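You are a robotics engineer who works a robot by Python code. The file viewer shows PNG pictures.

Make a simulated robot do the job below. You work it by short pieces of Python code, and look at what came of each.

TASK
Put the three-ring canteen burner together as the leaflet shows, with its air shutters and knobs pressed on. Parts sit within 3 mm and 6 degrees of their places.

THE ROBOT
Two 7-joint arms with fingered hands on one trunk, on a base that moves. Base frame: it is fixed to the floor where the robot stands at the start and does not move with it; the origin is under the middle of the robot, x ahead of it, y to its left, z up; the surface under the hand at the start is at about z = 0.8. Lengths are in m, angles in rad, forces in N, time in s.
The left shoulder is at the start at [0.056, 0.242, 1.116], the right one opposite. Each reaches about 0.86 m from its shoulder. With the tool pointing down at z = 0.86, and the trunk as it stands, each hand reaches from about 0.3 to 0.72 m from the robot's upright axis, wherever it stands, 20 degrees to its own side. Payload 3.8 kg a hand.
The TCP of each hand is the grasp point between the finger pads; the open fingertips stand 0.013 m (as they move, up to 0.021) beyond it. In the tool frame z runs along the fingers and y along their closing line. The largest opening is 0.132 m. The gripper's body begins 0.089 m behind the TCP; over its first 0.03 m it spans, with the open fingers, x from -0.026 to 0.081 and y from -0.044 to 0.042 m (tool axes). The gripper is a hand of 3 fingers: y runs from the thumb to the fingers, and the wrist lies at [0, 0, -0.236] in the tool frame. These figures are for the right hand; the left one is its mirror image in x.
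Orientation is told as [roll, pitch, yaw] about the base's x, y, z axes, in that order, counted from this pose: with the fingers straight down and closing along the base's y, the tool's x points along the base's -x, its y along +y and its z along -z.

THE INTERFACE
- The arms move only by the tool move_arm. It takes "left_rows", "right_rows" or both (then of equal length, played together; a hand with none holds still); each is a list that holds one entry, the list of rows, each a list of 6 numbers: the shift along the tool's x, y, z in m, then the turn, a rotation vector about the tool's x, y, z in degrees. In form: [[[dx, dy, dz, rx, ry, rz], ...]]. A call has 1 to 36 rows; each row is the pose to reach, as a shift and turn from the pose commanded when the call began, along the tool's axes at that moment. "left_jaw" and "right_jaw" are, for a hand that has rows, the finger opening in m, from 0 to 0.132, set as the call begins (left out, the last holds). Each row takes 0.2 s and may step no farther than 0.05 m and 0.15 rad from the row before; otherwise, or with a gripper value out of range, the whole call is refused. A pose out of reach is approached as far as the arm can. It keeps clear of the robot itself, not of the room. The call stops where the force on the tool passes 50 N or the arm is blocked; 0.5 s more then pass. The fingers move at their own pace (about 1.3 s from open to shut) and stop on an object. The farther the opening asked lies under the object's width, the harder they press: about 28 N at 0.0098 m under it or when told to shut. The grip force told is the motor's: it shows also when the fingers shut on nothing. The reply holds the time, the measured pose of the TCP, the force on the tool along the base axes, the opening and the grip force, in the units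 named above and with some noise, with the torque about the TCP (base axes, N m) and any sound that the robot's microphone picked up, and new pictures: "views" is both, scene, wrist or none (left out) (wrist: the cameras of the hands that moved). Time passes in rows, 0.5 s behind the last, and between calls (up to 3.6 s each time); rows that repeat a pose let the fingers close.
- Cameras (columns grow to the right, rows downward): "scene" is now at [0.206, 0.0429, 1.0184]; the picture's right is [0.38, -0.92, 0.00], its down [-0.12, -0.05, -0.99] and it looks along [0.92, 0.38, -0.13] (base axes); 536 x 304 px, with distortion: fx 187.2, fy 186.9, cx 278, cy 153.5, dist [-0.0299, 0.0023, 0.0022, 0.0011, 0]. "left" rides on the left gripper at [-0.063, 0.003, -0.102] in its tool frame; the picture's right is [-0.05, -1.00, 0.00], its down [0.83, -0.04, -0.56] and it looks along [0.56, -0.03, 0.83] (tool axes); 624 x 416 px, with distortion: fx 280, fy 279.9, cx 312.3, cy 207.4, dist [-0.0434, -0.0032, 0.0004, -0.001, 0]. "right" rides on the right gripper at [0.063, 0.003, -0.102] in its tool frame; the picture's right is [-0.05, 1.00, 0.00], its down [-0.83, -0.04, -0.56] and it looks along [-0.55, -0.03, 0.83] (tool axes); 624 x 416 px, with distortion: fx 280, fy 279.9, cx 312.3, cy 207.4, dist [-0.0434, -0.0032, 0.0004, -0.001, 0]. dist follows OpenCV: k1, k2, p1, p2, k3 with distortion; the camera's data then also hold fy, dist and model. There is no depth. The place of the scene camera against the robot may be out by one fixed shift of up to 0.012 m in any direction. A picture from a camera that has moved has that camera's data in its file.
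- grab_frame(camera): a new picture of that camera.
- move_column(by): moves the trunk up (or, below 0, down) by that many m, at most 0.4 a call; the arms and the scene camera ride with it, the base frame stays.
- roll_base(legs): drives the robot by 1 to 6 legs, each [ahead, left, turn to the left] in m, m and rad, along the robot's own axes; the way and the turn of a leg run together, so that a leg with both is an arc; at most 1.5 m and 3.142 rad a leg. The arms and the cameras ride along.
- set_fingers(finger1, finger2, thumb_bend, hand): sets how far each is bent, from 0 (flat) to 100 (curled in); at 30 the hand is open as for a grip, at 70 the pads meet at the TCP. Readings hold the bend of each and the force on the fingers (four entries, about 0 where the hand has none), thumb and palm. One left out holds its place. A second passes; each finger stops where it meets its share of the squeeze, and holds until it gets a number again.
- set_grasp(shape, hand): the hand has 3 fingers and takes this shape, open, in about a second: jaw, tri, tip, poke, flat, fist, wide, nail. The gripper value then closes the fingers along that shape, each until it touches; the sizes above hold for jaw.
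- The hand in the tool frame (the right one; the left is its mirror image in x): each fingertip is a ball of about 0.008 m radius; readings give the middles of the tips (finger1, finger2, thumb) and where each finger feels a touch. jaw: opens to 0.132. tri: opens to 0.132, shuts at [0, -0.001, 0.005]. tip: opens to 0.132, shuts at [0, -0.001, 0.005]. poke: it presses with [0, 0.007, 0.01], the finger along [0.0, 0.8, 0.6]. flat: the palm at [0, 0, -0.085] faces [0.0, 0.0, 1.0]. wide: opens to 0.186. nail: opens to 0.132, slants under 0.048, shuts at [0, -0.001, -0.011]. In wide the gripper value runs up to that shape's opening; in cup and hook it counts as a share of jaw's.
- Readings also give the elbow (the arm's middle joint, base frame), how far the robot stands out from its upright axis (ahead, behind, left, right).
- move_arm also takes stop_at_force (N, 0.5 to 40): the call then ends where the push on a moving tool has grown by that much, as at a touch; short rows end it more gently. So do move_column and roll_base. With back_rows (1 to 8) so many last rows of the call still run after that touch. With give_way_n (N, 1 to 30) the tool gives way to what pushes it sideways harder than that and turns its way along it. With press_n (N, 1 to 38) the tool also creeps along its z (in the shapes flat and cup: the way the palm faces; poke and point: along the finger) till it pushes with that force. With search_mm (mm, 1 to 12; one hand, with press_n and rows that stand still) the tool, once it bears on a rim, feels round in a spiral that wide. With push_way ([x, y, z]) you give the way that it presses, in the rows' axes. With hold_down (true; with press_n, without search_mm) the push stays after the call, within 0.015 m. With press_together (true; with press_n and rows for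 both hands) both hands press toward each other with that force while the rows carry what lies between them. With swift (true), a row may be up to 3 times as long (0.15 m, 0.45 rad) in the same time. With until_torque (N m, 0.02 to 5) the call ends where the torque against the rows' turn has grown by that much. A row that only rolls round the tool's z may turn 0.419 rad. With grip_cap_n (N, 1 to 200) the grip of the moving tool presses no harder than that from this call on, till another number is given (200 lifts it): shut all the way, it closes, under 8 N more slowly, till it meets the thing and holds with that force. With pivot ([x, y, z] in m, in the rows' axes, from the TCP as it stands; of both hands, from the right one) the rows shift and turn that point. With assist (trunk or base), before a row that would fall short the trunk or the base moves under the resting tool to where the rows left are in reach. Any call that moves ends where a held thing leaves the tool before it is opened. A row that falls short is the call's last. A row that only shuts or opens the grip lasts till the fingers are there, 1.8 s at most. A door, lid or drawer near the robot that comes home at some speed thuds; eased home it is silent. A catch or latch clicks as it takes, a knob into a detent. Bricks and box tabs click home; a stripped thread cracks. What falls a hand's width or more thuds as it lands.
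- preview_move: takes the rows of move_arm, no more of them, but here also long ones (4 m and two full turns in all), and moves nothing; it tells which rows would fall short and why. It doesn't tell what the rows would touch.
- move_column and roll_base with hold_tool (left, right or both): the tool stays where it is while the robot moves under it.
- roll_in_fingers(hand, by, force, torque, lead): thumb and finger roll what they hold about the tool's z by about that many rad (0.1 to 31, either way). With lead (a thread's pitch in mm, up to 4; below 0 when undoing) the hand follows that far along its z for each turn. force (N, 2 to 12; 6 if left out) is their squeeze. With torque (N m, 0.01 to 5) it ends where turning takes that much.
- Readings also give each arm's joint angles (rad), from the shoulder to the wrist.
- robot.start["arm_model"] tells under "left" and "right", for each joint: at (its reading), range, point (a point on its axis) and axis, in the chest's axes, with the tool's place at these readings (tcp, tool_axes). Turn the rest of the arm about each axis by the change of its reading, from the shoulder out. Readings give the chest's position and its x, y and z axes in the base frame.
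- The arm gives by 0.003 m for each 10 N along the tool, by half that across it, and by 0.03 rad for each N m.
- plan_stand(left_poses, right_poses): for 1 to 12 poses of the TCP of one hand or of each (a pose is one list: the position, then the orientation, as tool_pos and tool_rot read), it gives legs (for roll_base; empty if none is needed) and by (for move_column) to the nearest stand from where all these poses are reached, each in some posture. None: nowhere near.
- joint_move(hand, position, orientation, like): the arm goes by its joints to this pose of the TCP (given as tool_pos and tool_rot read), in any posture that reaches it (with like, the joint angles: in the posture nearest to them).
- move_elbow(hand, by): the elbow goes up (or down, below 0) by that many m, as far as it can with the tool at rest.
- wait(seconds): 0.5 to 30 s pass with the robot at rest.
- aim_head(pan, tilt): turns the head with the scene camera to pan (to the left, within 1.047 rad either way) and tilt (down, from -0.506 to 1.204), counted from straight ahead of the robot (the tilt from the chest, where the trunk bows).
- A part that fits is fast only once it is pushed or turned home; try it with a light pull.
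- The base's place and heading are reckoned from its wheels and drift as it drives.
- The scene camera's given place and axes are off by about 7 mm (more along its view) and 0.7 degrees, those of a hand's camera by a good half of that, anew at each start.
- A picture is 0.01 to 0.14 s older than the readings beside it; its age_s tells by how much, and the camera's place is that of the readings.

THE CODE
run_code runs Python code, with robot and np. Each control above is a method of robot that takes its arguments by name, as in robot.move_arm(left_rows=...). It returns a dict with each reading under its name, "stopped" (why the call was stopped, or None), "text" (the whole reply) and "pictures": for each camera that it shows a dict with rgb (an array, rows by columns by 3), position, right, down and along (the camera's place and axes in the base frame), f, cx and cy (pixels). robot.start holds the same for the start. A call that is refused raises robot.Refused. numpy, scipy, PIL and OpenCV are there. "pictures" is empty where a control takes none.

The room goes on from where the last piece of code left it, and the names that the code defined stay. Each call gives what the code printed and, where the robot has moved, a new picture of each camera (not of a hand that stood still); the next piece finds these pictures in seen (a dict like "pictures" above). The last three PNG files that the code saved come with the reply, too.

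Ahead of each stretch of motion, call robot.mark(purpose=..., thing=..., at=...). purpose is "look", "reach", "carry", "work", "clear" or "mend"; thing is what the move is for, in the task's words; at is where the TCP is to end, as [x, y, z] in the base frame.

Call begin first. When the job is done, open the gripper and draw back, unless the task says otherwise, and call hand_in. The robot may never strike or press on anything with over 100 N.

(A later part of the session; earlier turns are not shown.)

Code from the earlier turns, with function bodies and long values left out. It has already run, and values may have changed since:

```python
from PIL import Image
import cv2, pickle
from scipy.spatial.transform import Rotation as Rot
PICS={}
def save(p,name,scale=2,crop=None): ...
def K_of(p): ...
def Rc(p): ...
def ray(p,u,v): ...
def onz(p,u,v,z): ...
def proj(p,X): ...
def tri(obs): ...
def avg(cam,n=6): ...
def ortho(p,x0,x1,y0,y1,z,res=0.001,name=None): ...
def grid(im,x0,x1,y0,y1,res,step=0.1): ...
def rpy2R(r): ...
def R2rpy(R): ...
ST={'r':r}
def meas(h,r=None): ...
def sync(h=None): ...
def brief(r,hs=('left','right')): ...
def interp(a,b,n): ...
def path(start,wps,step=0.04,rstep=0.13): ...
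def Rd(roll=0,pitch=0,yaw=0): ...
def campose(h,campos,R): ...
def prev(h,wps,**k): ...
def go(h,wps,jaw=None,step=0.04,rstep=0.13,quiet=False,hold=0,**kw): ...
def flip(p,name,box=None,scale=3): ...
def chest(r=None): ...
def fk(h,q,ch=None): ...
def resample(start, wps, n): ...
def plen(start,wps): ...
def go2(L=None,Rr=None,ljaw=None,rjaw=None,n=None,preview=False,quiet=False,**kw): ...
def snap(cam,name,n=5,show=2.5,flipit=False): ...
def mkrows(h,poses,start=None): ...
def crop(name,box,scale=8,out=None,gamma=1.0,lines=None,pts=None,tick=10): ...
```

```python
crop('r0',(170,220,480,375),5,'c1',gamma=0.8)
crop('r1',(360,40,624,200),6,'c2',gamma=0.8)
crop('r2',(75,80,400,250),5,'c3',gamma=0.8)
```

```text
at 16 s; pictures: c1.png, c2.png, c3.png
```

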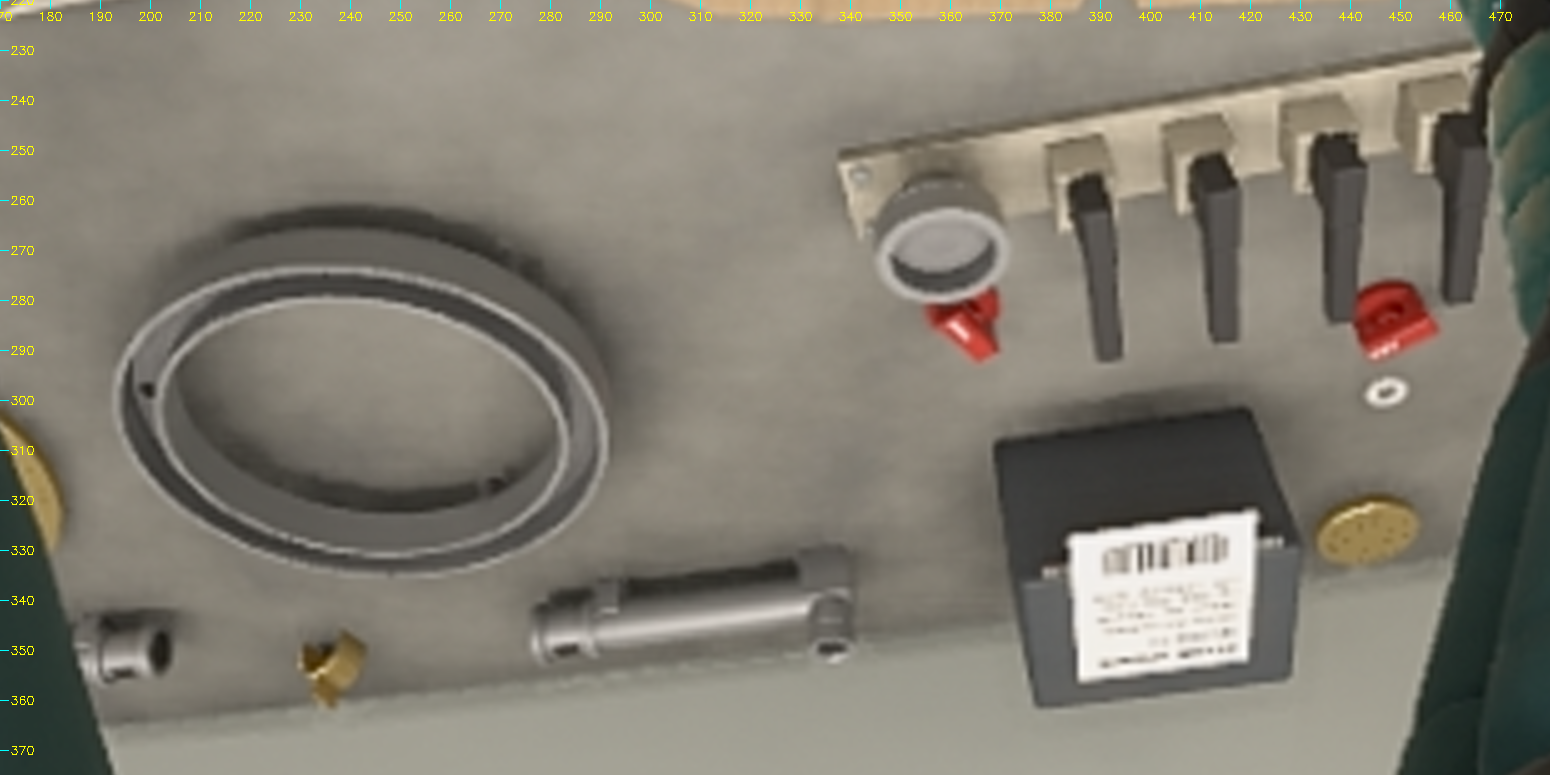

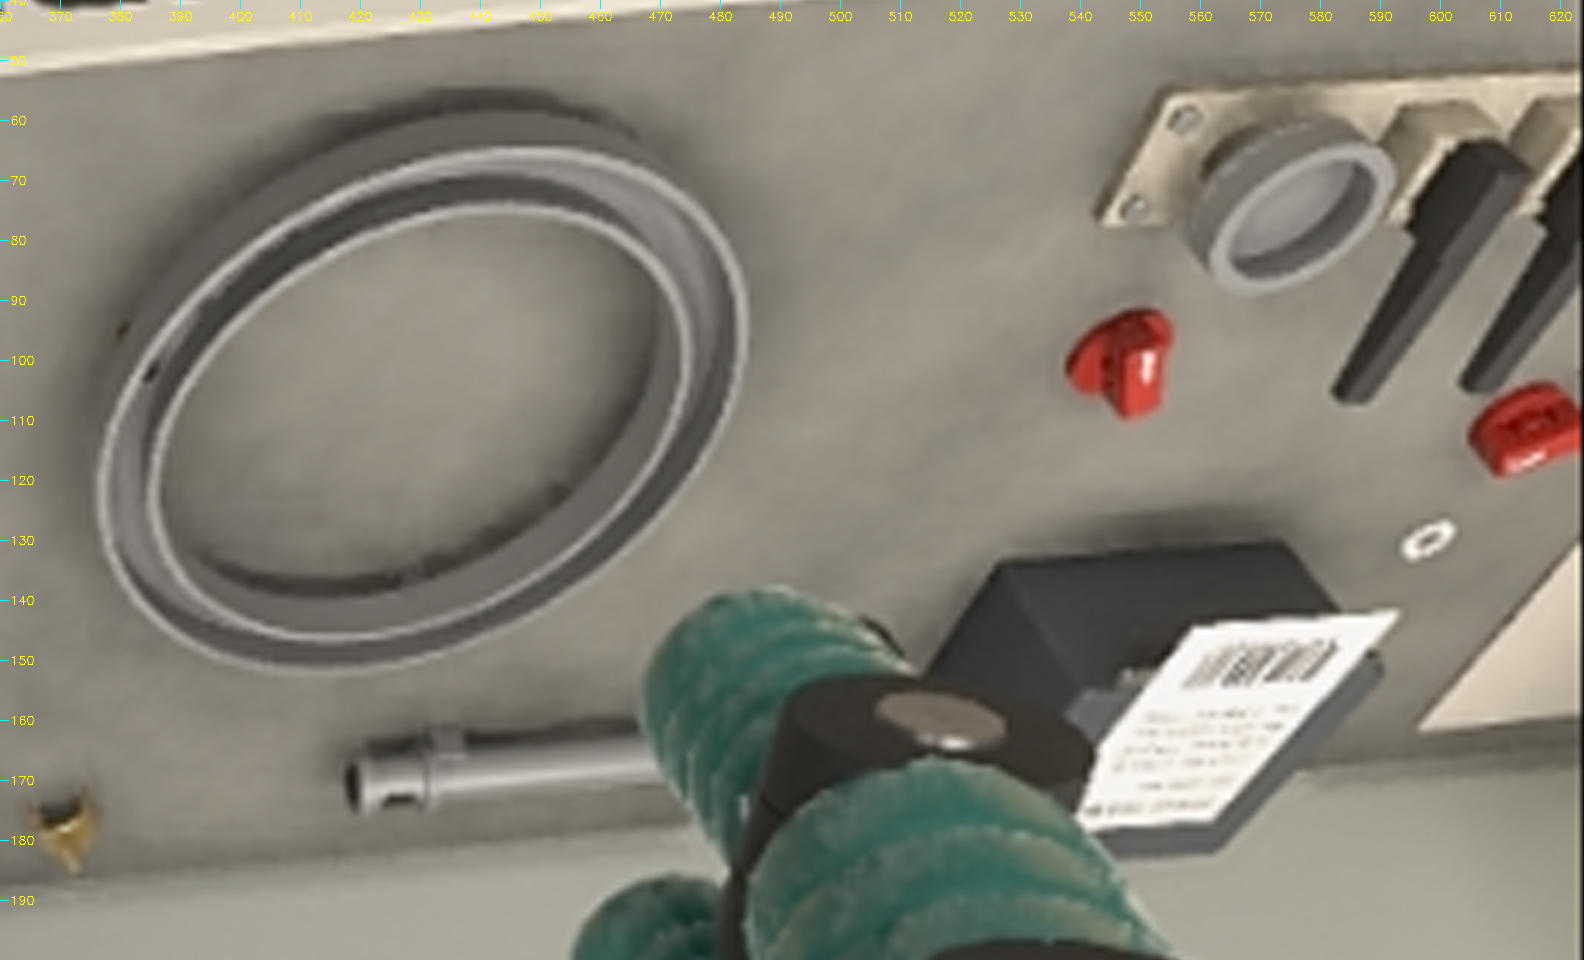

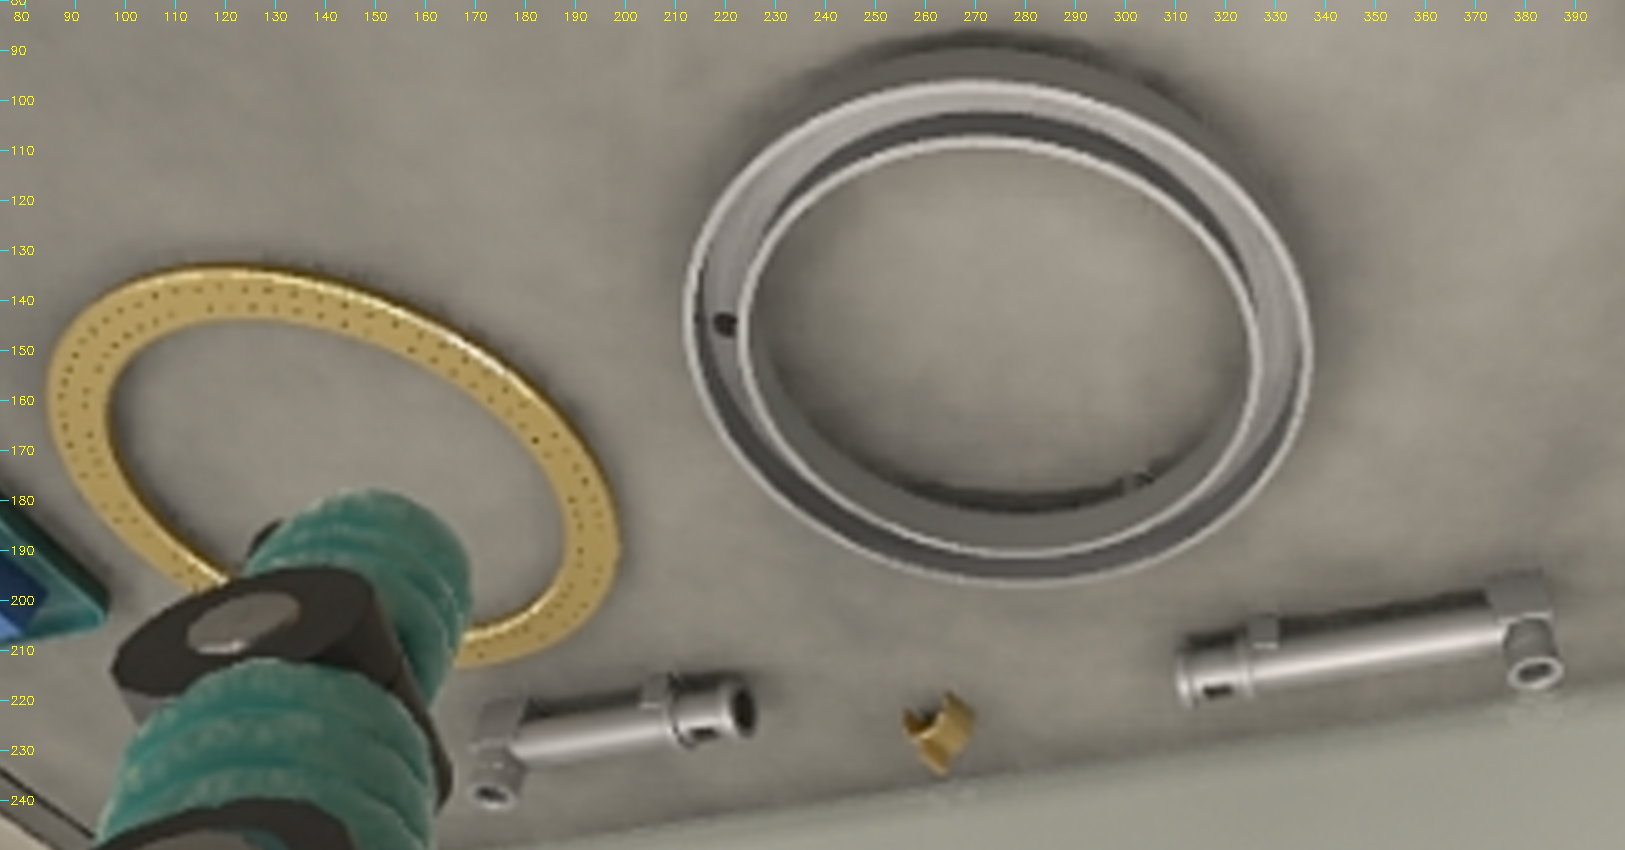

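```python
from scipy.optimize import least_squares
import copy
OBS={}
def add(img,org,sc,d):
    for k,(x,y) in d.items(): OBS.setdefault(k,{})[img]=(org[0]+x/sc,org[1]+y/sc)
add('l1',(185,90),7,dict(PFL=(60,100),S1=(127,726),S2=(186,944),S3=(239,1134),FLa=(641,308),FLb=(535,408),FLc=(686,534),FLd=(792,428),FRa=(748,1275),FRb=(655,1348),FRc=(742,1398),FRd=(836,1326),F1fr=(975,597),F1fl=(973,440)))
add('l1',(330,90),7,dict(PBL=(961,63),BLa=(1027,272),BLb=(1106,379),BLc=(933,511),BRa=(709,1259),BRb=(786,1322),BRc=(693,1383),P1=(347,332),P2=(526,819),P3=(638,1003),P4=(117,1046),F1bl=(138,437),F1br=(130,596),F2fl=(116,646),F2bl=(287,643),F2br=(277,781),F2fr=(111,783)))
add('l2',(10,0),6,dict(P4=(348,100),P2=(752,619),P3=(543,752),P1=(1293,425),BLd=(1249,885),BLc=(1156,962),BLb=(1277,1083),BLa=(1365,1008),BRd=(121,746),BRc=(47,845),BRb=(167,942),BRa=(243,848),PBL=(1497,958),F2fr=(715,134),F2fl=(903,158),F2bl=(922,362),F2br=(743,337),F1br=(971,180),F1bl=(1158,202)))
add('l0',(140,0),6,dict(S1=(355,249),S2=(603,214),S3=(860,178),PFL=(146,374),PFR=(1280,222)))
add('r0',(490,0),6,dict(PFR=(178,209),P4=(481,1021),P1=(598,1228),FRb=(497,722),FRa=(567,797),FRd=(472,880),FRc=(399,810)))
add('r0',(170,220),5,dict(rk1=(861,176),wash=(1386,392),k1=(958,329),k2=(1384,350),hole=(147,390),LT=(831,648),cup=(942,254),capS=(1369,533),lab1=(1069,535),lab2=(1257,510),lab3=(1079,684),ps1=(1110,360)))
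add('r1',(360,40),6,dict(rk1=(1184,121),rk2=(1134,210),wash=(1428,540),k1=(1148,366),k2=(1524,462),hole=(150,373),cup=(1302,216),lab1=(1192,628),lab2=(1401,610),ps1=(1358,404)))
add('r2',(390,0),6,dict(rk1=(131,439),rk2=(126,556),wash=(783,902),k1=(230,742),k2=(838,797),cup=(280,534),lab1=(371,1049),ps1=(488,757)))
add('r2',(75,80),5,dict(hole=(725,324),LT=(1535,671),MT=(492,793)))
add('r1',(0,0),2.5,dict(MT=(742,461)))
CORR={'left':np.zeros(6),'right':np.zeros(6),'scene':np.zeros(6)}
def fixp(p,c=None):
    c=CORR[p['cam']] if c is None else c
    q=dict(p);raw=p.get('raw',p);Rm=Rc(raw)
    q['raw']={k:raw[k] for k in ['position','right','down','along']}
    q['position']=raw['position']+Rm@c[:3];R2=Rm@Rot.from_rotvec(c[3:]).as_matrix()
    q['right'],q['down'],q['along']=R2.T
    return q
def BA(OBS,verbose=True):
    names=[k for k in OBS if len(OBS[k])>=2]
    X0=np.array([tri([(PICS[i],*uv) for i,uv in OBS[k].items()])[0] for k in names])
    def res(x,det=False):
        c={'left':x[:6],'right':x[6:12]};X=x[12:].reshape(-1,3);out=[];D={}
        ims={i for k in names for i in OBS[k]}
        for i in sorted(ims):
            q=fixp(PICS[i],c[PICS[i]['cam']]);idx=[j for j,k in enumerate(names) if i in OBS[k]]
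            e=proj(q,X[idx])-np.array([OBS[names[j]][i] for j in idx]);out.append(e.ravel()/0.3)
            for j,ee in zip(idx,e):D.setdefault(names[j],{})[i]=ee.round(1).tolist()
        for h in c: out+= [c[h][:3]/0.003,c[h][3:]/0.006]
        return D if det else np.concatenate(out)
    s=least_squares(res,np.r_[np.zeros(12),X0.ravel()],loss='soft_l1',x_scale=0.001)
    D=res(s.x,True);X=dict(zip(names,s.x[12:].reshape(-1,3)))
    sd=np.sqrt(np.diag(np.linalg.inv(s.jac.T@s.jac)))
    if verbose:
        for k in names:print(k,X[k].round(4),D[k])
    print('left',s.x[:6].round(4),sd[:6].round(4));print('right',s.x[6:12].round(4),sd[6:12].round(4))
    return s.x,X
x,PT=BA(OBS)
```

```text
PFL [0.2866 0.5309 0.8139] {'l0': [0.1, -0.3], 'l1': [-0.2, -0.0]}
S1 [0.3175 0.4545 0.8886] {'l0': [-0.0, 0.1], 'l1': [0.1, 0.0]}
S2 [0.3246 0.4112 0.8887] {'l0': [-0.0, 0.1], 'l1': [0.1, 0.0]}
S3 [0.332  0.3675 0.8888] {'l0': [-0.0, 0.1], 'l1': [0.2, 0.1]}
FRa [0.4288 0.3534 0.8973] {'l1': [0.1, 0.0], 'r0': [0.0, -0.1]}
FRb [0.4129 0.3305 0.8974] {'l1': [0.1, 0.0], 'r0': [0.0, -0.1]}
FRc [0.431  0.3176 0.8968] {'l1': [-0.1, -0.0], 'r0': [-0.0, 0.1]}
FRd [0.4469 0.341  0.8965] {'l1': [-0.1, -0.0], 'r0': [-0.0, 0.1]}
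PBL [0.6029 0.5866 0.8253] {'l1': [0.0, -0.0], 'l2': [-0.0, -0.0]}
BLa [0.5855 0.5709 0.8935] {'l1': [-0.2, 0.1], 'l2': [0.1, 0.3]}
BLb [0.6047 0.5582 0.8934] {'l1': [0.2, -0.0], 'l2': [-0.1, -0.2]}
BLc [0.5854 0.5362 0.8978] {'l1': [-0.0, 0.0], 'l2': [0.0, 0.0]}
BRa [0.6096 0.3872 0.9009] {'l1': [0.5, -0.2], 'l2': [-0.1, -0.2]}
BRb [0.6509 0.3483 0.8772] {'l1': [0.1, -0.1], 'l2': [-0.0, -0.1]}
BRc [0.6235 0.3472 0.8957] {'l1': [-0.1, 0.0], 'l2': [0.0, 0.0]}
P1 [0.5273 0.5124 0.7813] {'l1': [-0.1, -0.3], 'l2': [-5.5, 3.5], 'r0': [0.1, -42.9]}
P2 [0.5714 0.4405 0.8404] {'l1': [-0.2, 0.1], 'l2': [0.1, 0.2]}
P3 [0.6098 0.4002 0.8412] {'l1': [-0.0, 0.0], 'l2': [0.0, 0.0]}
P4 [0.4979 0.3922 0.865 ] {'l1': [0.0, 0.4], 'l2': [0.3, -0.3], 'r0': [-0.1, 0.5]}
F1bl [0.4843 0.4975 0.8154] {'l1': [0.0, -0.0], 'l2': [-0.0, -0.0]}
F1br [0.4905 0.4649 0.8149] {'l1': [0.4, -0.2], 'l2': [-0.1, -0.2]}
F2fl [0.4917 0.4495 0.8071] {'l1': [0.3, -0.2], 'l2': [-0.1, -0.2]}
F2bl [0.5254 0.4551 0.8075] {'l1': [-0.1, 0.0], 'l2': [0.0, 0.1]}
F2br [0.5317 0.4204 0.8049] {'l1': [-0.8, 0.2], 'l2': [0.1, 0.2]}
F2fr [0.4987 0.4129 0.8009] {'l1': [-0.0, 0.0], 'l2': [0.0, 0.0]}
PFR [0.3278 0.2873 0.8185] {'l0': [0.0, -0.0], 'r0': [0.0, -0.0]}
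rk1 [0.6902 0.0687 0.8119] {'r0': [0.0, -0.1], 'r1': [0.1, 0.1], 'r2': [-0.1, -0.0]}
wash [0.8438 0.31   0.8088] {'r0': [-0.0, -0.1], 'r1': [0.0, 0.1], 'r2': [0.0, -0.0]}
k1 [0.7668 0.1083 0.825 ] {'r0': [0.0, 0.0], 'r1': [-0.0, 0.3], 'r2': [-0.0, -0.3]}
k2 [0.7915 0.2898 0.8269] {'r0': [-0.0, -0.1], 'r1': [0.1, 0.2], 'r2': [-0.0, -0.1]}
hole [ 0.7876 -0.2344  0.8237] {'r0': [0.6, 0.4], 'r1': [-0.1, -0.8], 'r2': [-0.2, 0.1]}
LT [0.9567 0.0542 0.8535] {'r0': [0.2, 0.1], 'r2': [-0.1, -0.1]}
cup [0.6982 0.0954 0.8467] {'r0': [0.0, -0.2], 'r1': [0.2, 0.2], 'r2': [-0.2, 0.0]}
lab1 [0.8332 0.1489 0.8781] {'r0': [-0.0, -0.1], 'r1': [0.0, -0.2], 'r2': [0.0, 0.3]}
lab2 [0.819  0.2228 0.8804] {'r0': [-0.1, -0.2], 'r1': [0.1, 0.2]}
ps1 [0.7554 0.1626 0.8539] {'r0': [0.1, 0.2], 'r1': [-0.1, 0.1], 'r2': [0.0, -0.2]}
rk2 [0.7199 0.0738 0.8118] {'r1': [-0.0, 0.2], 'r2': [-0.0, -0.1]}
MT [ 1.0152 -0.4037  0.8479] {'r1': [-0.0, -0.6], 'r2': [0.0, 0.4]}
left [ 0.0055 -0.0018  0.0046 -0.0063 -0.002  -0.0063] [0.0011 0.0021 0.0031 0.0021 0.0028 0.0021]
right [-0.0008  0.0022  0.0021 -0.0007  0.013   0.0037] [0.003  0.0014 0.0024 0.0018 0.0018 0.0021]
at 16 s; pictures: none, as the robot has not moved
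```

```python
OBS['P2']['r0']=OBS['P1'].pop('r0')
add('l1',(185,90),7,dict(F3fl=(725,840),F3bl=(882,838),F3br=(886,964),F3fr=(733,968)))
BM=dict(x=0.505,y=0.44,z=0.818,yaw=0.165,a0=-0.2,a1=0.12,w=0.124,sa=-0.184,sp=0.044,hs=0.07,Rp=0.135,Lp=0.028,Wp=0.022,hp=0.079,hr=0.045,
        P1a=0.03,P1b=0.085,P2a=0.055,P2b=-0.01,P3a=0.085,P3b=-0.05,P4a=-0.015,P4b=-0.05,fo=0.016,hf=0.006,F1a=-0.03,F3a=-0.08)
def Tb(m,P):
    P=np.array(P,float);c,s=np.cos(m['yaw']),np.sin(m['yaw'])
    return P@np.array([[c,s,0],[-s,c,0],[0,0,1]])+[m['x'],m['y'],m['z']]
def bpts(m):
    d={'PFL':(m['a0'],m['w'],0),'PFR':(m['a0'],-m['w'],0),'PBL':(m['a1'],m['w'],0),'PBR':(m['a1'],-m['w'],0)}
    for i,k in enumerate([1,0,-1]): d['S%d'%(i+1)]=(m['sa'],k*m['sp'],m['hs'])
    for k in '1234': d['P'+k]=(m['P'+k+'a'],m['P'+k+'b'],m['hr'])
    for nm,(a,b) in dict(F1=(m['F1a'],m['sp']),F2=(0,0),F3=(m['F3a'],-m['sp'])).items():
        for s,(i,j) in dict(fl=(-1,1),fr=(-1,-1),bl=(1,1),br=(1,-1)).items(): d[nm+s]=(a+i*m['fo'],b+j*m['fo'],m['hf'])
    for nm,an in dict(BL=45,FL=135,FR=-135,BR=-45).items():
        e=np.array([np.cos(np.radians(an)),np.sin(np.radians(an))]);t=np.array([-e[1],e[0]])
        C=[e*(m['Rp']+i*m['Lp']/2)+t*j*m['Wp']/2 for i in(-1,1) for j in (-1,1)]
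        C=np.array(C)
        for s,i in dict(a=C[:,1].argmax()).items(): d[nm+s]=(*C[i],m['hp'])
        if nm[0]=='F': o=dict(b=C[:,0].argmin(),c=C[:,1].argmin(),d=C[:,0].argmax())
        else: o=dict(b=C[:,0].argmax(),c=C[:,1].argmin(),d=C[:,0].argmin())
        for s,i in o.items(): d[nm+s]=(*C[i],m['hp'])
    return d
def BA2(keys):
    bp=bpts(BM);names=[k for k in OBS if len(OBS[k])>=2 and k not in bp]
    X0=np.array([tri([(PICS[i],*uv) for i,uv in OBS[k].items()])[0] for k in names]);nk=len(keys)
    def res(x,det=False):
        c={'left':x[:6],'right':x[6:12]};m=dict(BM);m.update(zip(keys,x[12:12+nk]))
        X=dict(zip(names,x[12+nk:].reshape(-1,3)));X.update({k:Tb(m,v) for k,v in bpts(m).items() if k in OBS})
        out=[];D={}
        for i in sorted({i for k in X for i in OBS[k]}):
            q=fixp(PICS[i],c[PICS[i]['cam']]);ks=[k for k in X if i in OBS[k]]
            e=proj(q,[X[k] for k in ks])-np.array([OBS[k][i] for k in ks]);out.append(e.ravel()/0.3)
            for k,ee in zip(ks,e):D.setdefault(k,{})[i]=ee.round(1).tolist()
        for h in c: out+= [c[h][:3]/0.003,c[h][3:]/0.006]
        return (D,X,m) if det else np.concatenate(out)
    s=least_squares(res,np.r_[np.zeros(12),[BM[k] for k in keys],X0.ravel()],loss='soft_l1',x_scale=0.001)
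    D,X,m=res(s.x,True);sd=np.sqrt(np.diag(np.linalg.inv(s.jac.T@s.jac)))
    for k in X:print(k,X[k].round(4),D[k])
    print('left',s.x[:6].round(4),sd[:6].round(4));print('right',s.x[6:12].round(4),sd[6:12].round(4))
    print({k:(round(m[k],4),round(e,4)) for k,e in zip(keys,sd[12:])})
    return s.x,X,m
x,PT,m=BA2(list(BM))
```

```text
rk1 [0.6903 0.0642 0.8127] {'r0': [0.0, -0.2], 'r1': [0.1, 0.1], 'r2': [-0.1, 0.1]}
wash [0.8438 0.3055 0.8094] {'r0': [-0.0, -0.1], 'r1': [0.1, 0.1], 'r2': [-0.0, 0.0]}
k1 [0.7669 0.1038 0.8257] {'r0': [0.0, 0.0], 'r1': [-0.0, 0.3], 'r2': [-0.0, -0.3]}
k2 [0.7915 0.2853 0.8276] {'r0': [0.0, -0.1], 'r1': [0.1, 0.1], 'r2': [-0.1, -0.0]}
hole [ 0.7877 -0.2389  0.8245] {'r0': [0.5, 0.4], 'r1': [-0.1, -0.9], 'r2': [-0.1, 0.1]}
LT [0.9569 0.0497 0.854 ] {'r0': [0.2, 0.1], 'r2': [-0.1, -0.1]}
cup [0.6983 0.0909 0.8474] {'r0': [0.1, -0.2], 'r1': [0.2, 0.1], 'r2': [-0.2, 0.1]}
lab1 [0.8333 0.1445 0.8787] {'r0': [0.0, -0.1], 'r1': [0.0, -0.2], 'r2': [-0.0, 0.3]}
lab2 [0.8191 0.2183 0.881 ] {'r0': [-0.1, -0.1], 'r1': [0.1, 0.2]}
ps1 [0.7556 0.1582 0.8546] {'r0': [0.1, 0.2], 'r1': [-0.1, 0.0], 'r2': [-0.0, -0.2]}
rk2 [0.72   0.0694 0.8124] {'r1': [-0.0, 0.1], 'r2': [-0.0, -0.1]}
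MT [ 1.0152 -0.4082  0.8485] {'r1': [-0.0, -0.6], 'r2': [0.0, 0.4]}
PFL [0.2864 0.5306 0.815 ] {'l0': [0.2, -0.3], 'l1': [-0.2, -0.1]}
PFR [0.3281 0.2859 0.815 ] {'l0': [0.2, -0.2], 'r0': [0.2, -0.1]}
PBL [0.6102 0.5857 0.815 ] {'l1': [-0.4, -0.8], 'l2': [-0.4, 0.6]}
S1 [0.3173 0.4546 0.8911] {'l0': [-0.1, 0.2], 'l1': [-0.1, -0.0]}
S2 [0.3247 0.4112 0.8911] {'l0': [0.0, -0.1], 'l1': [0.1, 0.1]}
S3 [0.3321 0.3678 0.8911] {'l0': [-0.3, 0.1], 'l1': [0.2, -0.1]}
P1 [0.5035 0.5371 0.8641] {'l1': [-0.2, 0.3], 'l2': [0.2, 0.2]}
P2 [0.5618 0.4528 0.8641] {'l1': [0.0, 0.2], 'l2': [1.0, -0.2], 'r0': [-0.3, 0.1]}
P3 [0.5983 0.4142 0.8641] {'l1': [0.1, 0.2], 'l2': [0.1, -0.1]}
P4 [0.499  0.3897 0.8641] {'l1': [0.1, 0.0], 'l2': [-0.0, -0.2], 'r0': [0.1, 0.4]}
F1fl [0.4514 0.494  0.8228] {'l1': [0.3, -0.0]}
F1fr [0.4569 0.4618 0.8228] {'l1': [0.0, 0.3]}
F1bl [0.4836 0.4995 0.8228] {'l1': [0.1, -0.1], 'l2': [0.4, 0.0]}
F1br [0.4891 0.4673 0.8228] {'l1': [0.0, -0.1], 'l2': [-0.1, -0.8]}
F2fl [0.4899 0.4559 0.8228] {'l1': [0.8, 0.1], 'l2': [0.2, 0.0]}
F2fr [0.4954 0.4237 0.8228] {'l1': [0.4, 0.6], 'l2': [-0.0, -0.1]}
F2bl [0.5221 0.4614 0.8228] {'l1': [0.1, 0.1], 'l2': [0.5, 0.1]}
F2br [0.5276 0.4292 0.8228] {'l1': [-0.5, 0.4], 'l2': [0.3, 0.3]}
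F3fl [0.4147 0.3985 0.8228] {'l1': [-0.1, 0.3]}
F3fr [0.4202 0.3663 0.8228] {'l1': [0.3, -0.3]}
F3bl [0.447  0.404  0.8228] {'l1': [-0.1, 0.1]}
F3br [0.4525 0.3718 0.8228] {'l1': [-0.1, -0.2]}
BLa [0.586  0.571  0.8967] {'l1': [0.1, -0.0], 'l2': [0.2, 0.9]}
BLb [0.6043 0.558  0.8967] {'l1': [-0.4, 0.0], 'l2': [-0.2, -0.3]}
BLc [0.588  0.5349 0.8967] {'l1': [-0.2, -0.3], 'l2': [-0.2, 0.3]}
BLd [0.5696 0.5479 0.8967] {'l2': [-0.6, 0.8]}
FLa [0.3933 0.5382 0.8967] {'l1': [-0.8, -1.6]}
FLb [0.3803 0.5198 0.8967] {'l1': [-0.2, 0.2]}
FLc [0.4034 0.5034 0.8967] {'l1': [-0.0, 0.0]}
FLd [0.4164 0.5218 0.8967] {'l1': [-0.5, 0.3]}
FRa [0.4295 0.3502 0.8967] {'l1': [0.6, -0.1], 'r0': [-0.1, -0.1]}
FRb [0.4131 0.3272 0.8967] {'l1': [0.3, -0.1], 'r0': [-0.1, -0.5]}
FRc [0.4315 0.3142 0.8967] {'l1': [0.1, 0.2], 'r0': [0.2, -0.1]}
FRd [0.4479 0.3372 0.8967] {'l1': [0.3, 0.5], 'r0': [-0.1, 0.4]}
BRa [0.6141 0.3817 0.8967] {'l1': [0.1, -1.2], 'l2': [-0.6, -0.2]}
BRb [0.6371 0.3653 0.8967] {'l1': [0.1, -0.5], 'l2': [0.1, -0.2]}
BRc [0.6241 0.347  0.8967] {'l1': [-0.3, -1.2], 'l2': [0.0, 0.0]}
BRd [0.601  0.3633 0.8967] {'l2': [-0.9, -0.1]}
left [ 0.0034  0.0002  0.0023 -0.0048  0.004  -0.0042] [0.0004 0.0016 0.0023 0.0012 0.0012 0.0008]
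right [-0.0052  0.0034  0.0018  0.0001  0.0129  0.0036] [0.0014 0.0012 0.0019 0.0016 0.0016 0.0015]
{'x': (np.float64(0.5087), np.float64(0.0002)), 'y': (np.float64(0.4426), np.float64(0.0002)), 'z': (np.float64(0.815), np.float64(0.003)), 'yaw': (np.float64(0.1688), np.float64(0.0009)), 'a0': (np.float64(-0.2044), np.float64(0.0004)), 'a1': (np.float64(0.1241), np.float64(0.0008)), 'w': (np.float64(0.1241), np.float64(0.0003)), 'sa': (np.float64(-0.1867), np.float64(0.0002)), 'sp': (np.float64(0.044), np.float64(0.0001)), 'hs': (np.float64(0.076), np.float64(0.0008)), 'Rp': (np.float64(0.1353), np.float64(0.0002)), 'Lp': (np.float64(0.0283), np.float64(0.0002)), 'Wp': (np.float64(0.0225), np.float64(0.0002)), 'hp': (np.float64(0.0817), np.float64(0.0007)), 'hr': (np.float64(0.0491), np.float64(0.0008)), 'P1a': (np.float64(0.0108), np.float64(0.0003)), 'P1b': (np.float64(0.094), np.float64(0.0004)), 'P2a': (np.float64(0.054), np.float64(0.0003)), 'P2b': (np.float64(0.0012), np.float64(0.0005)), 'P3a': (np.float64(0.0836), np.float64(0.0004)), 'P3b': (np.float64(-0.043), np.float64(0.0005)), 'P4a': (np.float64(-0.0185), np.float64(0.0003)), 'P4b': (np.float64(-0.0504), np.float64(0.0003)), 'fo': (np.float64(0.0163), np.float64(0.0001)), 'hf': (np.float64(0.0078), np.float64(0.0007)), 'F1a': (np.float64(-0.0315), np.float64(0.0002)), 'F3a': (np.float64(-0.0837), np.float64(0.0003))}
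at 16 s; pictures: none, as the robot has not moved
```

```python
BM=m;CORR['left']=x[:6];CORR['right']=x[6:12]
for k in PICS:
    if PICS[k].get('cam') in('left','right'): PICS[k]=fixp(PICS[k])
ZT=0.808
th=BM['yaw'];F=np.array([np.cos(th),np.sin(th),0]);Lf=np.array([-np.sin(th),np.cos(th),0])
def tl(P): return np.round([P@F,P@Lf,P[2]],4)
def show(n,img,u,v,z=ZT):
    P=onz(PICS[img],u,v,z);print(n,P.round(4),'table coords',tl(P));return P
show('back wall','r2',75+500/5,80+838/5);show('back wall','r2',75+1600/5,80+684/5);show('back wall','r1',520/2.5,505/2.5);show('back wall','l2',1000/2.5,800/2.5)
show('left edge','l2',1455/2.5,10/2.5);show('left edge','l2',1235/2.5,440/2.5);show('corner','l2',1035/2.5,800/2.5)
show('front','l0',0,292/2.5);show('front','l0',820/2.5,172/2.5);show('front','r0',0,343/2.5)
for uv in [(918,400),(1185,405),(820,248),(1335,290),(1362,215)]: show('mailer','l0',uv[0]/2.5,uv[1]/2.5)
show('short tube socket','l2',1099/2.5,575/2.5,0.853);show('short tube mouth','l2',1080/2.5,640/2.5,0.835)
show('shutter1','l2',620/2.5,492/2.5,0.825);show('shutter2','r2',622,72,0.82);show('shutter3','r2',75+940/5,80+735/5,0.825)
show('mid ring','l2',872/2.5,405/2.5,0.838);show('knob3','l2',1162/2.5,372/2.5,0.815);show('mid cap','l0',-5,28,0.813)
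show('outer cap','r1',733/2.5,303/2.5,0.813);show('small cap','r0',170+1369/5,220+533/5,0.814);show('outer ring','r2',75+998/5,80+335/5,0.838)
show('mailer leaflet BR','r2',390+1105/6,672/6);show('mailer leaflet BL','l2',917/2.5,575/2.5)
print('leaflet TL',tri([(PICS['r1'],1541/2.5,80/2.5),(PICS['lf1'],623-490/3,415-115/3),(PICS['h_r'],484/3,98/3)]))
print('leaflet TR',tri([(PICS['r1'],293/2.5,212/2.5),(PICS['h_r'],960/3,172/3)]))
print(robot.plan_stand(right_poses=[[1.3,-0.1,0.9,0,0,0]])['text'])
crop('l1',(0,100,260,416),4,'c1',gamma=0.6)
crop('l0',(340,100,624,416),4,'c2',gamma=0.6)
```

```text
back wall [ 1.1095 -0.4568  0.808 ] table coords [ 1.017  -0.6367  0.808 ]
back wall [1.0263 0.0992 0.808 ] table coords [ 1.0284 -0.0746  0.808 ]
back wall [ 1.1543 -0.6701  0.808 ] table coords [ 1.0253 -0.8544  0.808 ]
back wall [0.8791 0.9455 0.808 ] table coords [1.0254 0.7844 0.808 ]
left edge [0.3212 0.8711 0.808 ] table coords [0.4629 0.8048 0.808 ]
left edge [0.5304 0.9088 0.808 ] table coords [0.6756 0.8068 0.808 ]
corner [0.8702 0.9743 0.808 ] table coords [1.0215 0.8143 0.808 ]
front [0.2036 0.815  0.808 ] table coords [0.3376 0.7693 0.808 ]
front [0.2879 0.3143 0.808 ] table coords [0.3366 0.2615 0.808 ]
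front [ 0.4199 -0.4658  0.808 ] table coords [ 0.3357 -0.5297  0.808 ]
mailer [0.1586 0.2397 0.808 ] table coords [0.1966 0.2097 0.808 ]
mailer [0.1666 0.0637 0.808 ] table coords [0.1749 0.0348 0.808 ]
mailer [0.2483 0.3108 0.808 ] table coords [0.297  0.2647 0.808 ]
mailer [ 0.2475 -0.0023  0.808 ] table coords [ 0.2435 -0.0439  0.808 ]
mailer [0.2906 0.0018 0.808 ] table coords [ 0.2868 -0.0471  0.808 ]
short tube socket [0.6154 0.8515 0.853 ] table coords [0.7496 0.7361 0.853 ]
short tube mouth [0.6758 0.8844 0.835 ] table coords [0.8148 0.7583 0.835 ]
shutter1 [0.665  0.5835 0.825 ] table coords [0.7535 0.4635 0.825 ]
shutter2 [0.6895 0.3896 0.82  ] table coords [0.7451 0.2682 0.82  ]
shutter3 [ 1.0177 -0.2072  0.825 ] table coords [ 0.9685 -0.3752  0.825 ]
mid ring [0.5657 0.6938 0.838 ] table coords [0.6742 0.5889 0.838 ]
knob3 [0.5079 0.8384 0.815 ] table coords [0.6415 0.7412 0.815 ]
mid cap [0.3267 0.7568 0.813 ] table coords [0.4492 0.6912 0.813 ]
outer cap [ 0.8504 -0.4168  0.813 ] table coords [ 0.7683 -0.5537  0.813 ]
small cap [0.9481 0.3194 0.814 ] table coords [0.9882 0.1556 0.814 ]
outer ring [ 0.7887 -0.146   0.838 ] table coords [ 0.7529 -0.2764  0.838 ]
mailer leaflet BR [0.7655 0.3643 0.808 ] table coords [0.8158 0.2306 0.808 ]
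mailer leaflet BL [0.6785 0.7754 0.808 ] table coords [0.7991 0.6504 0.808 ]
leaflet TL (array([ 0.5447821 , -0.14722195,  1.06761642]), [array([3.3, 3.7]), array([2.9, 0. ]), array([3.5, 2.8])])
leaflet TR (array([ 0.59507287, -0.56625672,  1.07620716]), [array([-13.2,  -9.9]), array([-3.7, -0.2])])
legs: None
by: None
at 16 s; pictures: scene, c1.png, c2.png
```

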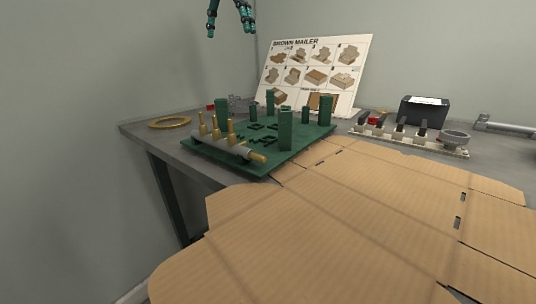

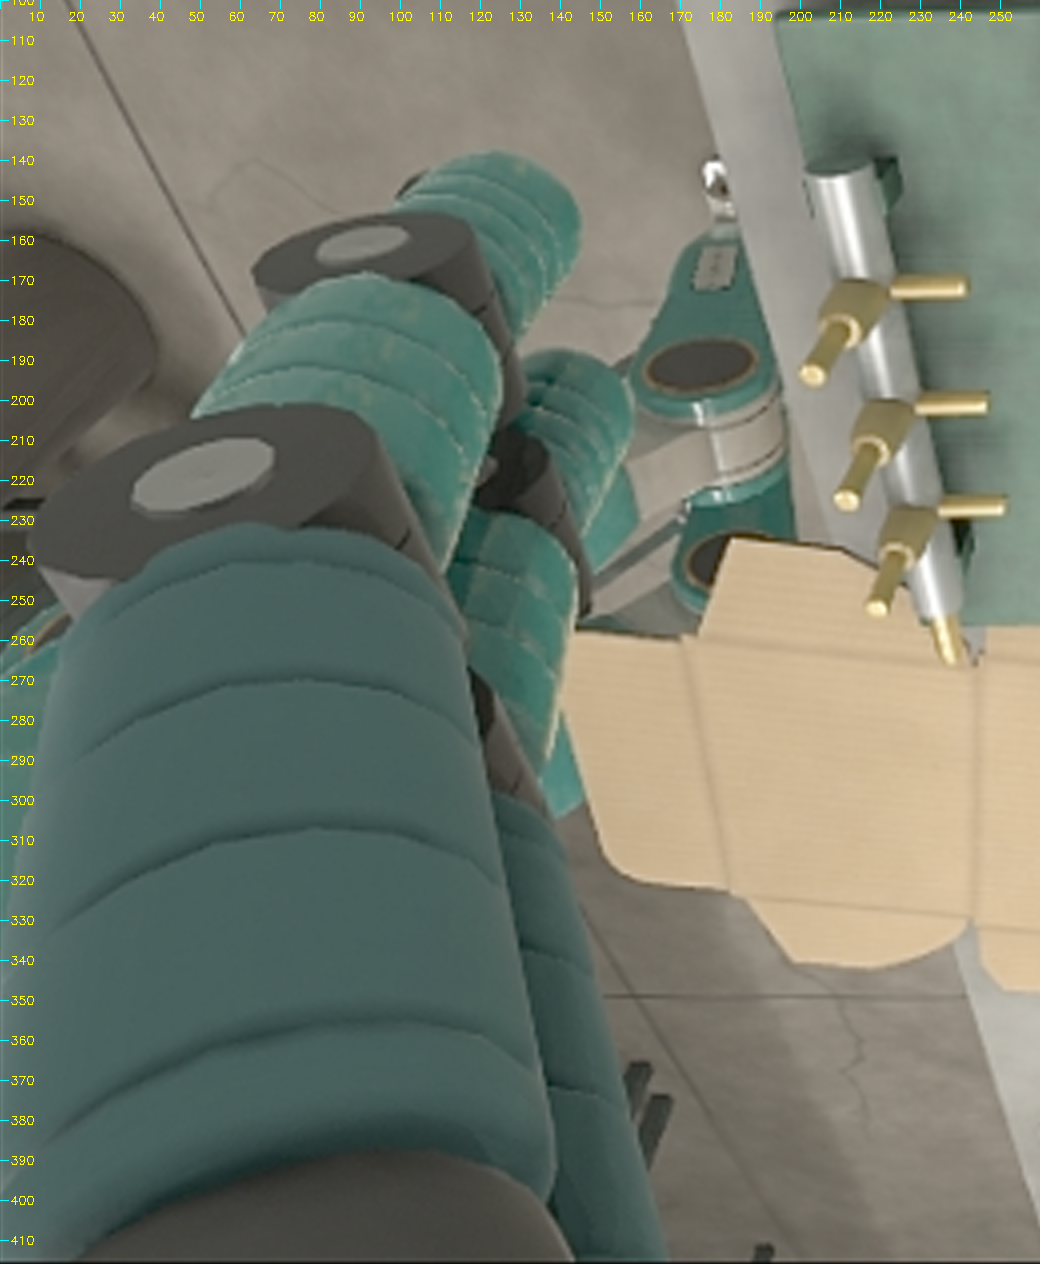

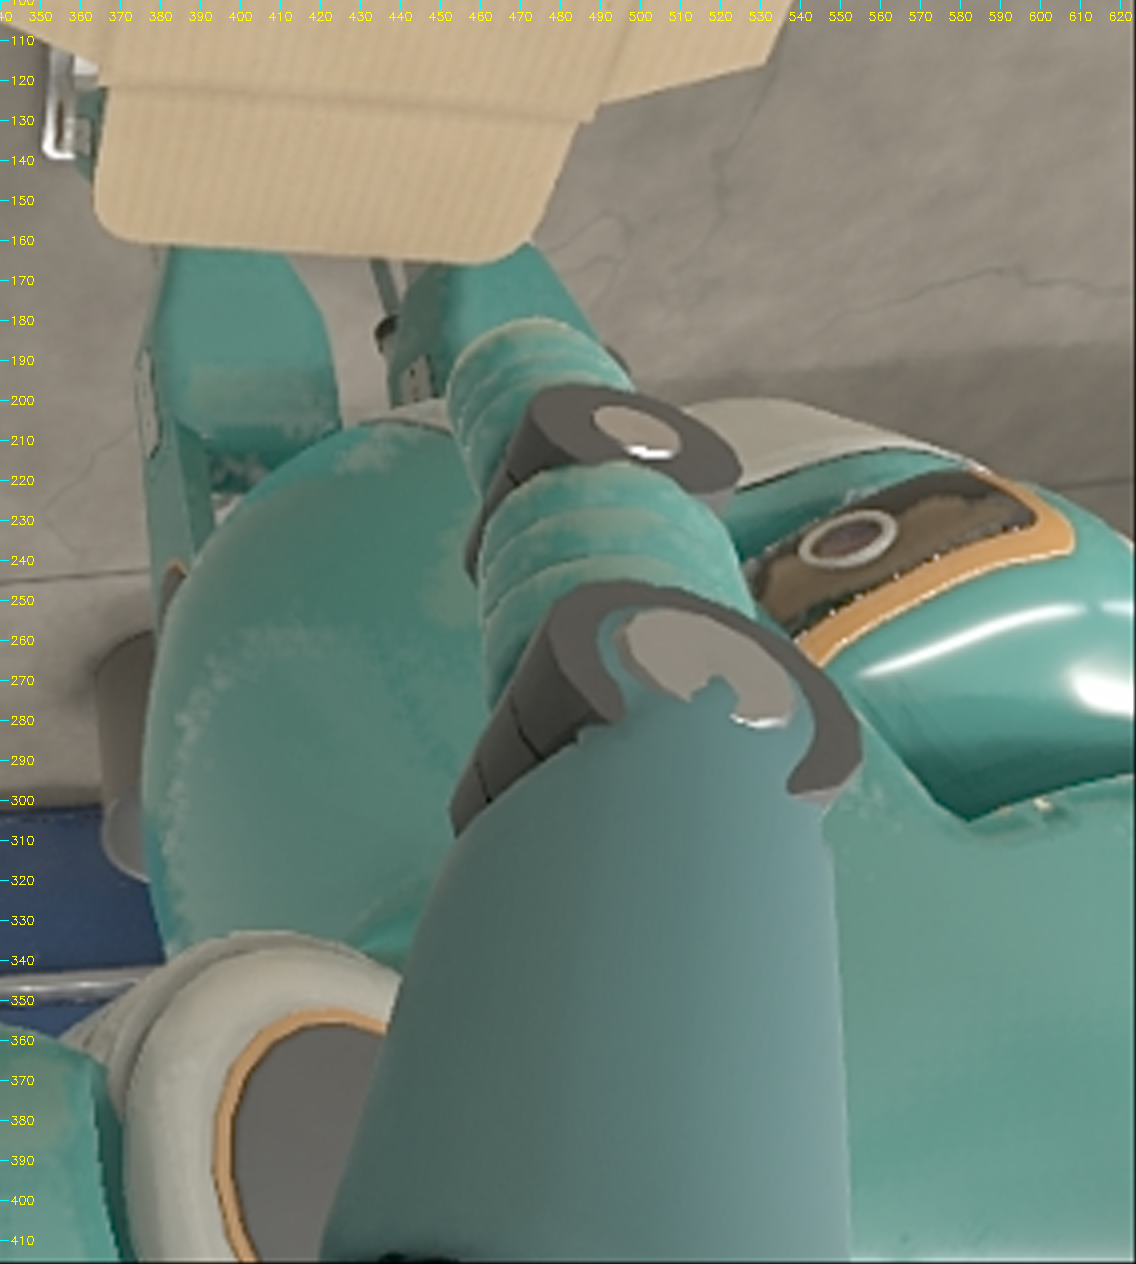

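```python
for pose in [[-1.3,0,0.9,0,0,0],[0,-1.6,0.9,0,0,0],[1.1,-0.1,0.9,0,0,0],[1.15,-0.1,0.9,0,0,0],[1.2,-0.1,0.9,0,0,0],[0.9,-0.1,0.83,0,0,0],[0.95,-0.1,0.83,0,0,0],[0.3,1.3,0.9,0,0,0],[0.3,-1.3,0.9,0,0,0],[0.9,0.5,0.83,0,0,0]]:
    x=robot.plan_stand(right_poses=[pose]);print(pose[:3],x['text'].replace('\n',' '))
for pose in [[0.64,0.86,0.83,0,0,3.3],[0.95,0.32,0.82,0,0,3.3],[1.0,-0.35,0.83,0,0,1.7],[0.85,-0.42,0.83,0,0,1.7]]:
    x=robot.plan_stand(left_poses=[pose]);print('L',pose[:3],x['text'].replace('\n',' '))
```

```text
[-1.3, 0, 0.9] legs: [[-0.9, 0.3, 0.0]] by: 0.0
[0, -1.6, 0.9] legs: [[0.0, -0.9, 0.0]] by: 0.0
[1.1, -0.1, 0.9] legs: [[0.3, -0.225, 0.0], [0.0, 0.0, 1.047]] by: 0.0
[1.15, -0.1, 0.9] legs: None by: None
[1.2, -0.1, 0.9] legs: None by: None
[0.9, -0.1, 0.83] legs: [[0.3, -0.075, 0.0], [0.0, 0.0, 0.524]] by: 0.0
[0.95, -0.1, 0.83] legs: [[0.3, -0.075, 0.0], [0.0, 0.0, 0.524]] by: 0.0
[0.3, 1.3, 0.9] legs: None by: None
[0.3, -1.3, 0.9] legs: [[0.075, -0.6, 0.0]] by: 0.0
[0.9, 0.5, 0.83] legs: [[0.15, 0.525, 0.0], [0.0, 0.0, 1.047]] by: 0.0
L [0.64, 0.86, 0.83] legs: [[0.15, 0.45, 0.0]] by: 0.0
L [0.95, 0.32, 0.82] legs: [[0.15, 0.3, 0.0], [0.0, 0.0, -1.047]] by: 0.0
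L [1.0, -0.35, 0.83] legs: [[0.225, -0.375, 0.0], [0.0, 0.0, -1.047]] by: -0.1
L [0.85, -0.42, 0.83] legs: [[0.3, -0.45, 0.0], [0.0, 0.0, -0.262]] by: 0.0
at 16 s; pictures: scene
```

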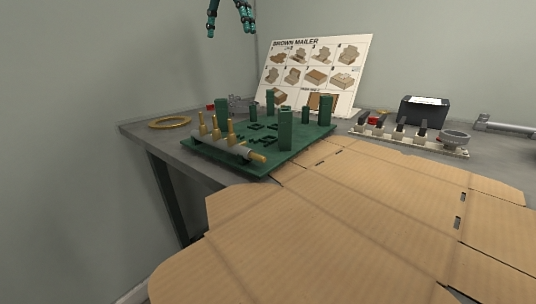

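```python
robot.mark(purpose="look",thing="gap between the body and the table",at=[0.498,0.619,1.058])
r=robot.aim_head(pan=-0.75,tilt=1.2);ST['r']=r
p=snap('scene','h_d',show=3);print(p['position'],p['along'])
```

```text
[ 0.1685 -0.0455  0.9277] [ 0.4459 -0.3054 -0.8414]
at 18 s; pictures: scene, h_d.png
```

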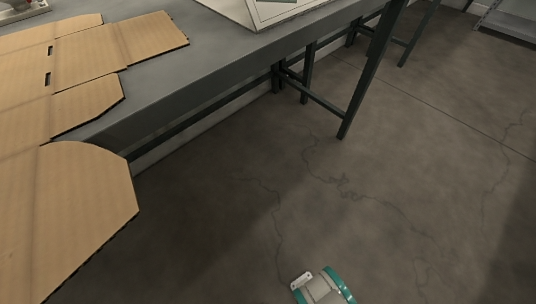

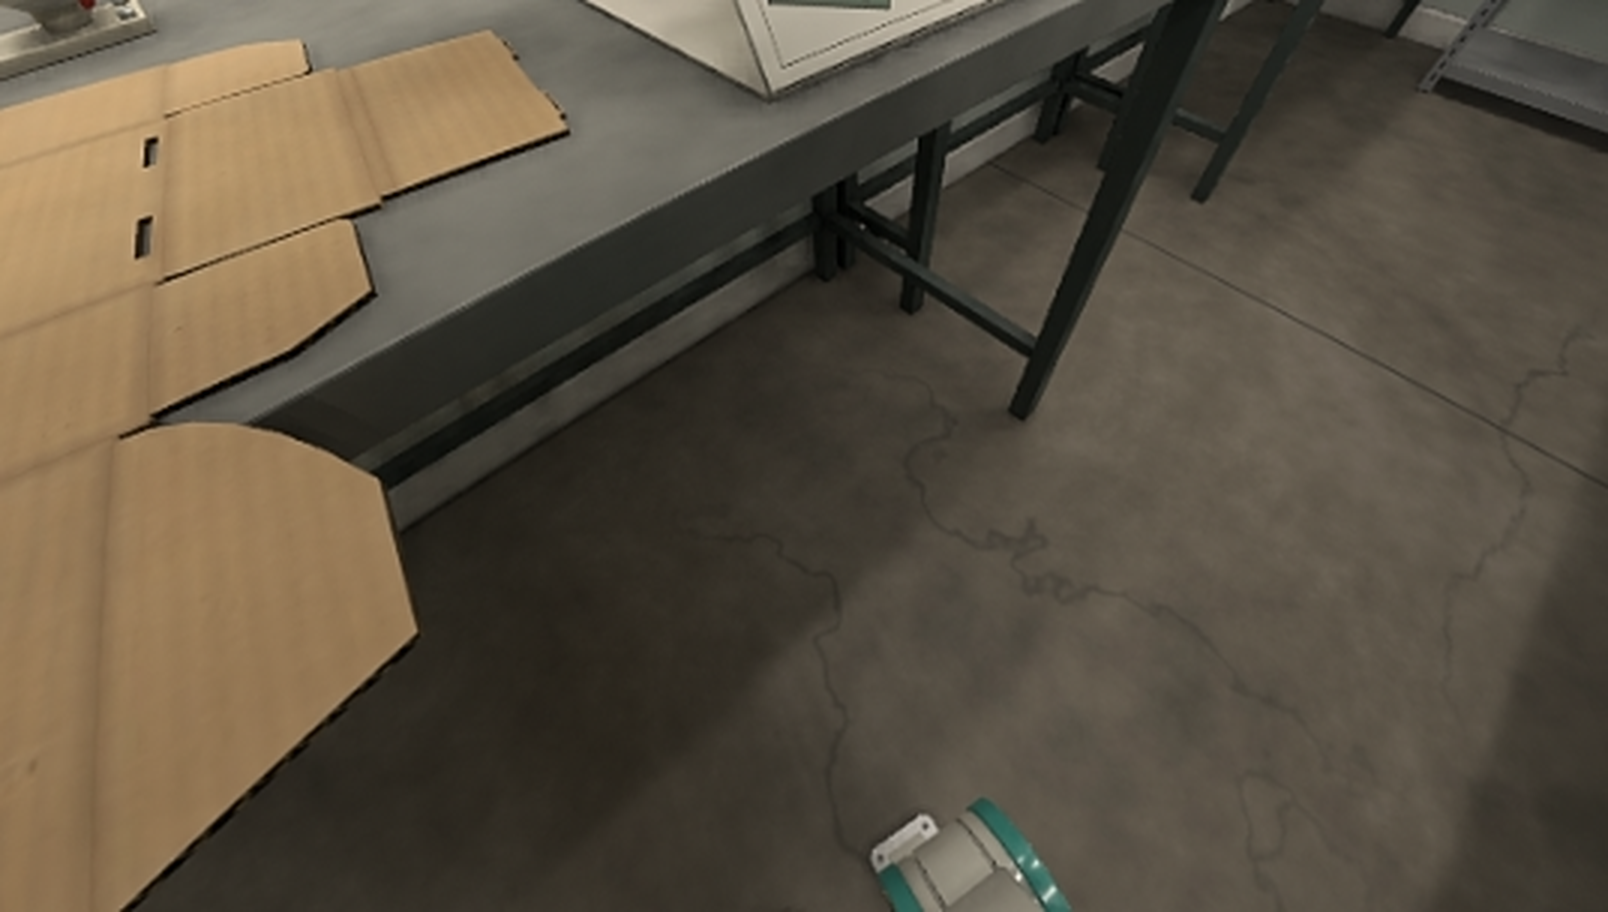

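```python
import time
def Rt(yaw,tilt=0,taz=0):
    # tool down with yaw, then tilted by `tilt` deg so that the fingers point toward azimuth taz (deg)
    a=np.radians(taz);ax=np.array([np.sin(a),-np.cos(a),0])
    return Rot.from_rotvec(ax*np.radians(tilt)).as_matrix()@Rd(0,0,yaw)
print(Rt(85,30,-95)[:,2])
Lw=[([0.35,0.56,1.04],Rd(0,0,140)),([0.20,0.53,0.97],Rt(85,28,-95))]
Rw=[([0.42,-0.10,1.12],Rd(0,0,-60))]
x=go2(Lw,Rw,preview=True)
```

```text
[-0.04357787 -0.49809735 -0.8660254 ]
15 rows: every row is in reach
left fingertips at the last pose, as now bent (base frame): [[0.127, 0.545, 0.96], [0.125, 0.523, 0.971], [0.274, 0.522, 0.967]]
right fingertips at the last pose, as now bent (base frame): [[0.478, -0.053, 1.115], [0.49, -0.074, 1.115], [0.355, -0.138, 1.116]]
at 18 s; pictures: scene
```

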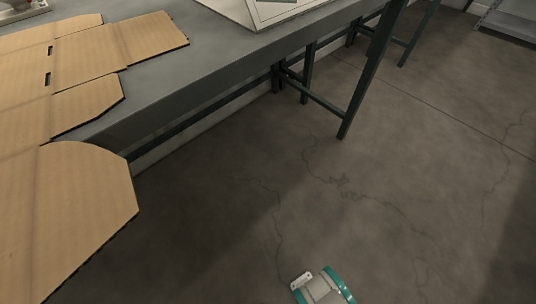

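```python
_snap=snap
def snap(cam,name,n=5,show=2.5):
    p=_snap(cam,name,n,show);PICS[name]=fixp(p);return PICS[name]
robot.mark(purpose="look",thing="gap between the body and the table",at=[0.20,0.53,0.97])
r=go2(Lw)
p=snap('left','l3',show=0)
L=[]
for z in [0.7,0.77,0.81,0.9,1.0]: L.append(np.array([[x,0,z] for x in np.linspace(-0.3,0.3,13)]))
for x in [-0.2,-0.1,0,0.1,0.2]: L.append((np.array([[x,0,z] for z in np.linspace(0.6,1.1,11)]),(0,255,255) if x==0 else (255,255,0)))
crop(p,(0,0,624,416),2.6,'c1',gamma=0.7,lines=L,tick=50)
```

```text
t 21.7 stopped: None | base [-0.0003, 0.002, -0.002] chest [0.0261, 0.0005, 1.122]
left pos [0.2015, 0.5296, 0.971] rot [-0.2 28.3 85. ] F [-0.7, 0.1, -0.9] M [-0.03, 0.04, 0.01] w 0.132 g 0.1 q [-0.639, 1.258, 1.192, 1.763, -1.087, 1.923, -0.157] elb [-0.0643, 0.5461, 1.1074]
  >> left joints allow a turn about the tool's z of: [2.793, -3.316]
at 22 s; pictures: scene, left, c1.png
```

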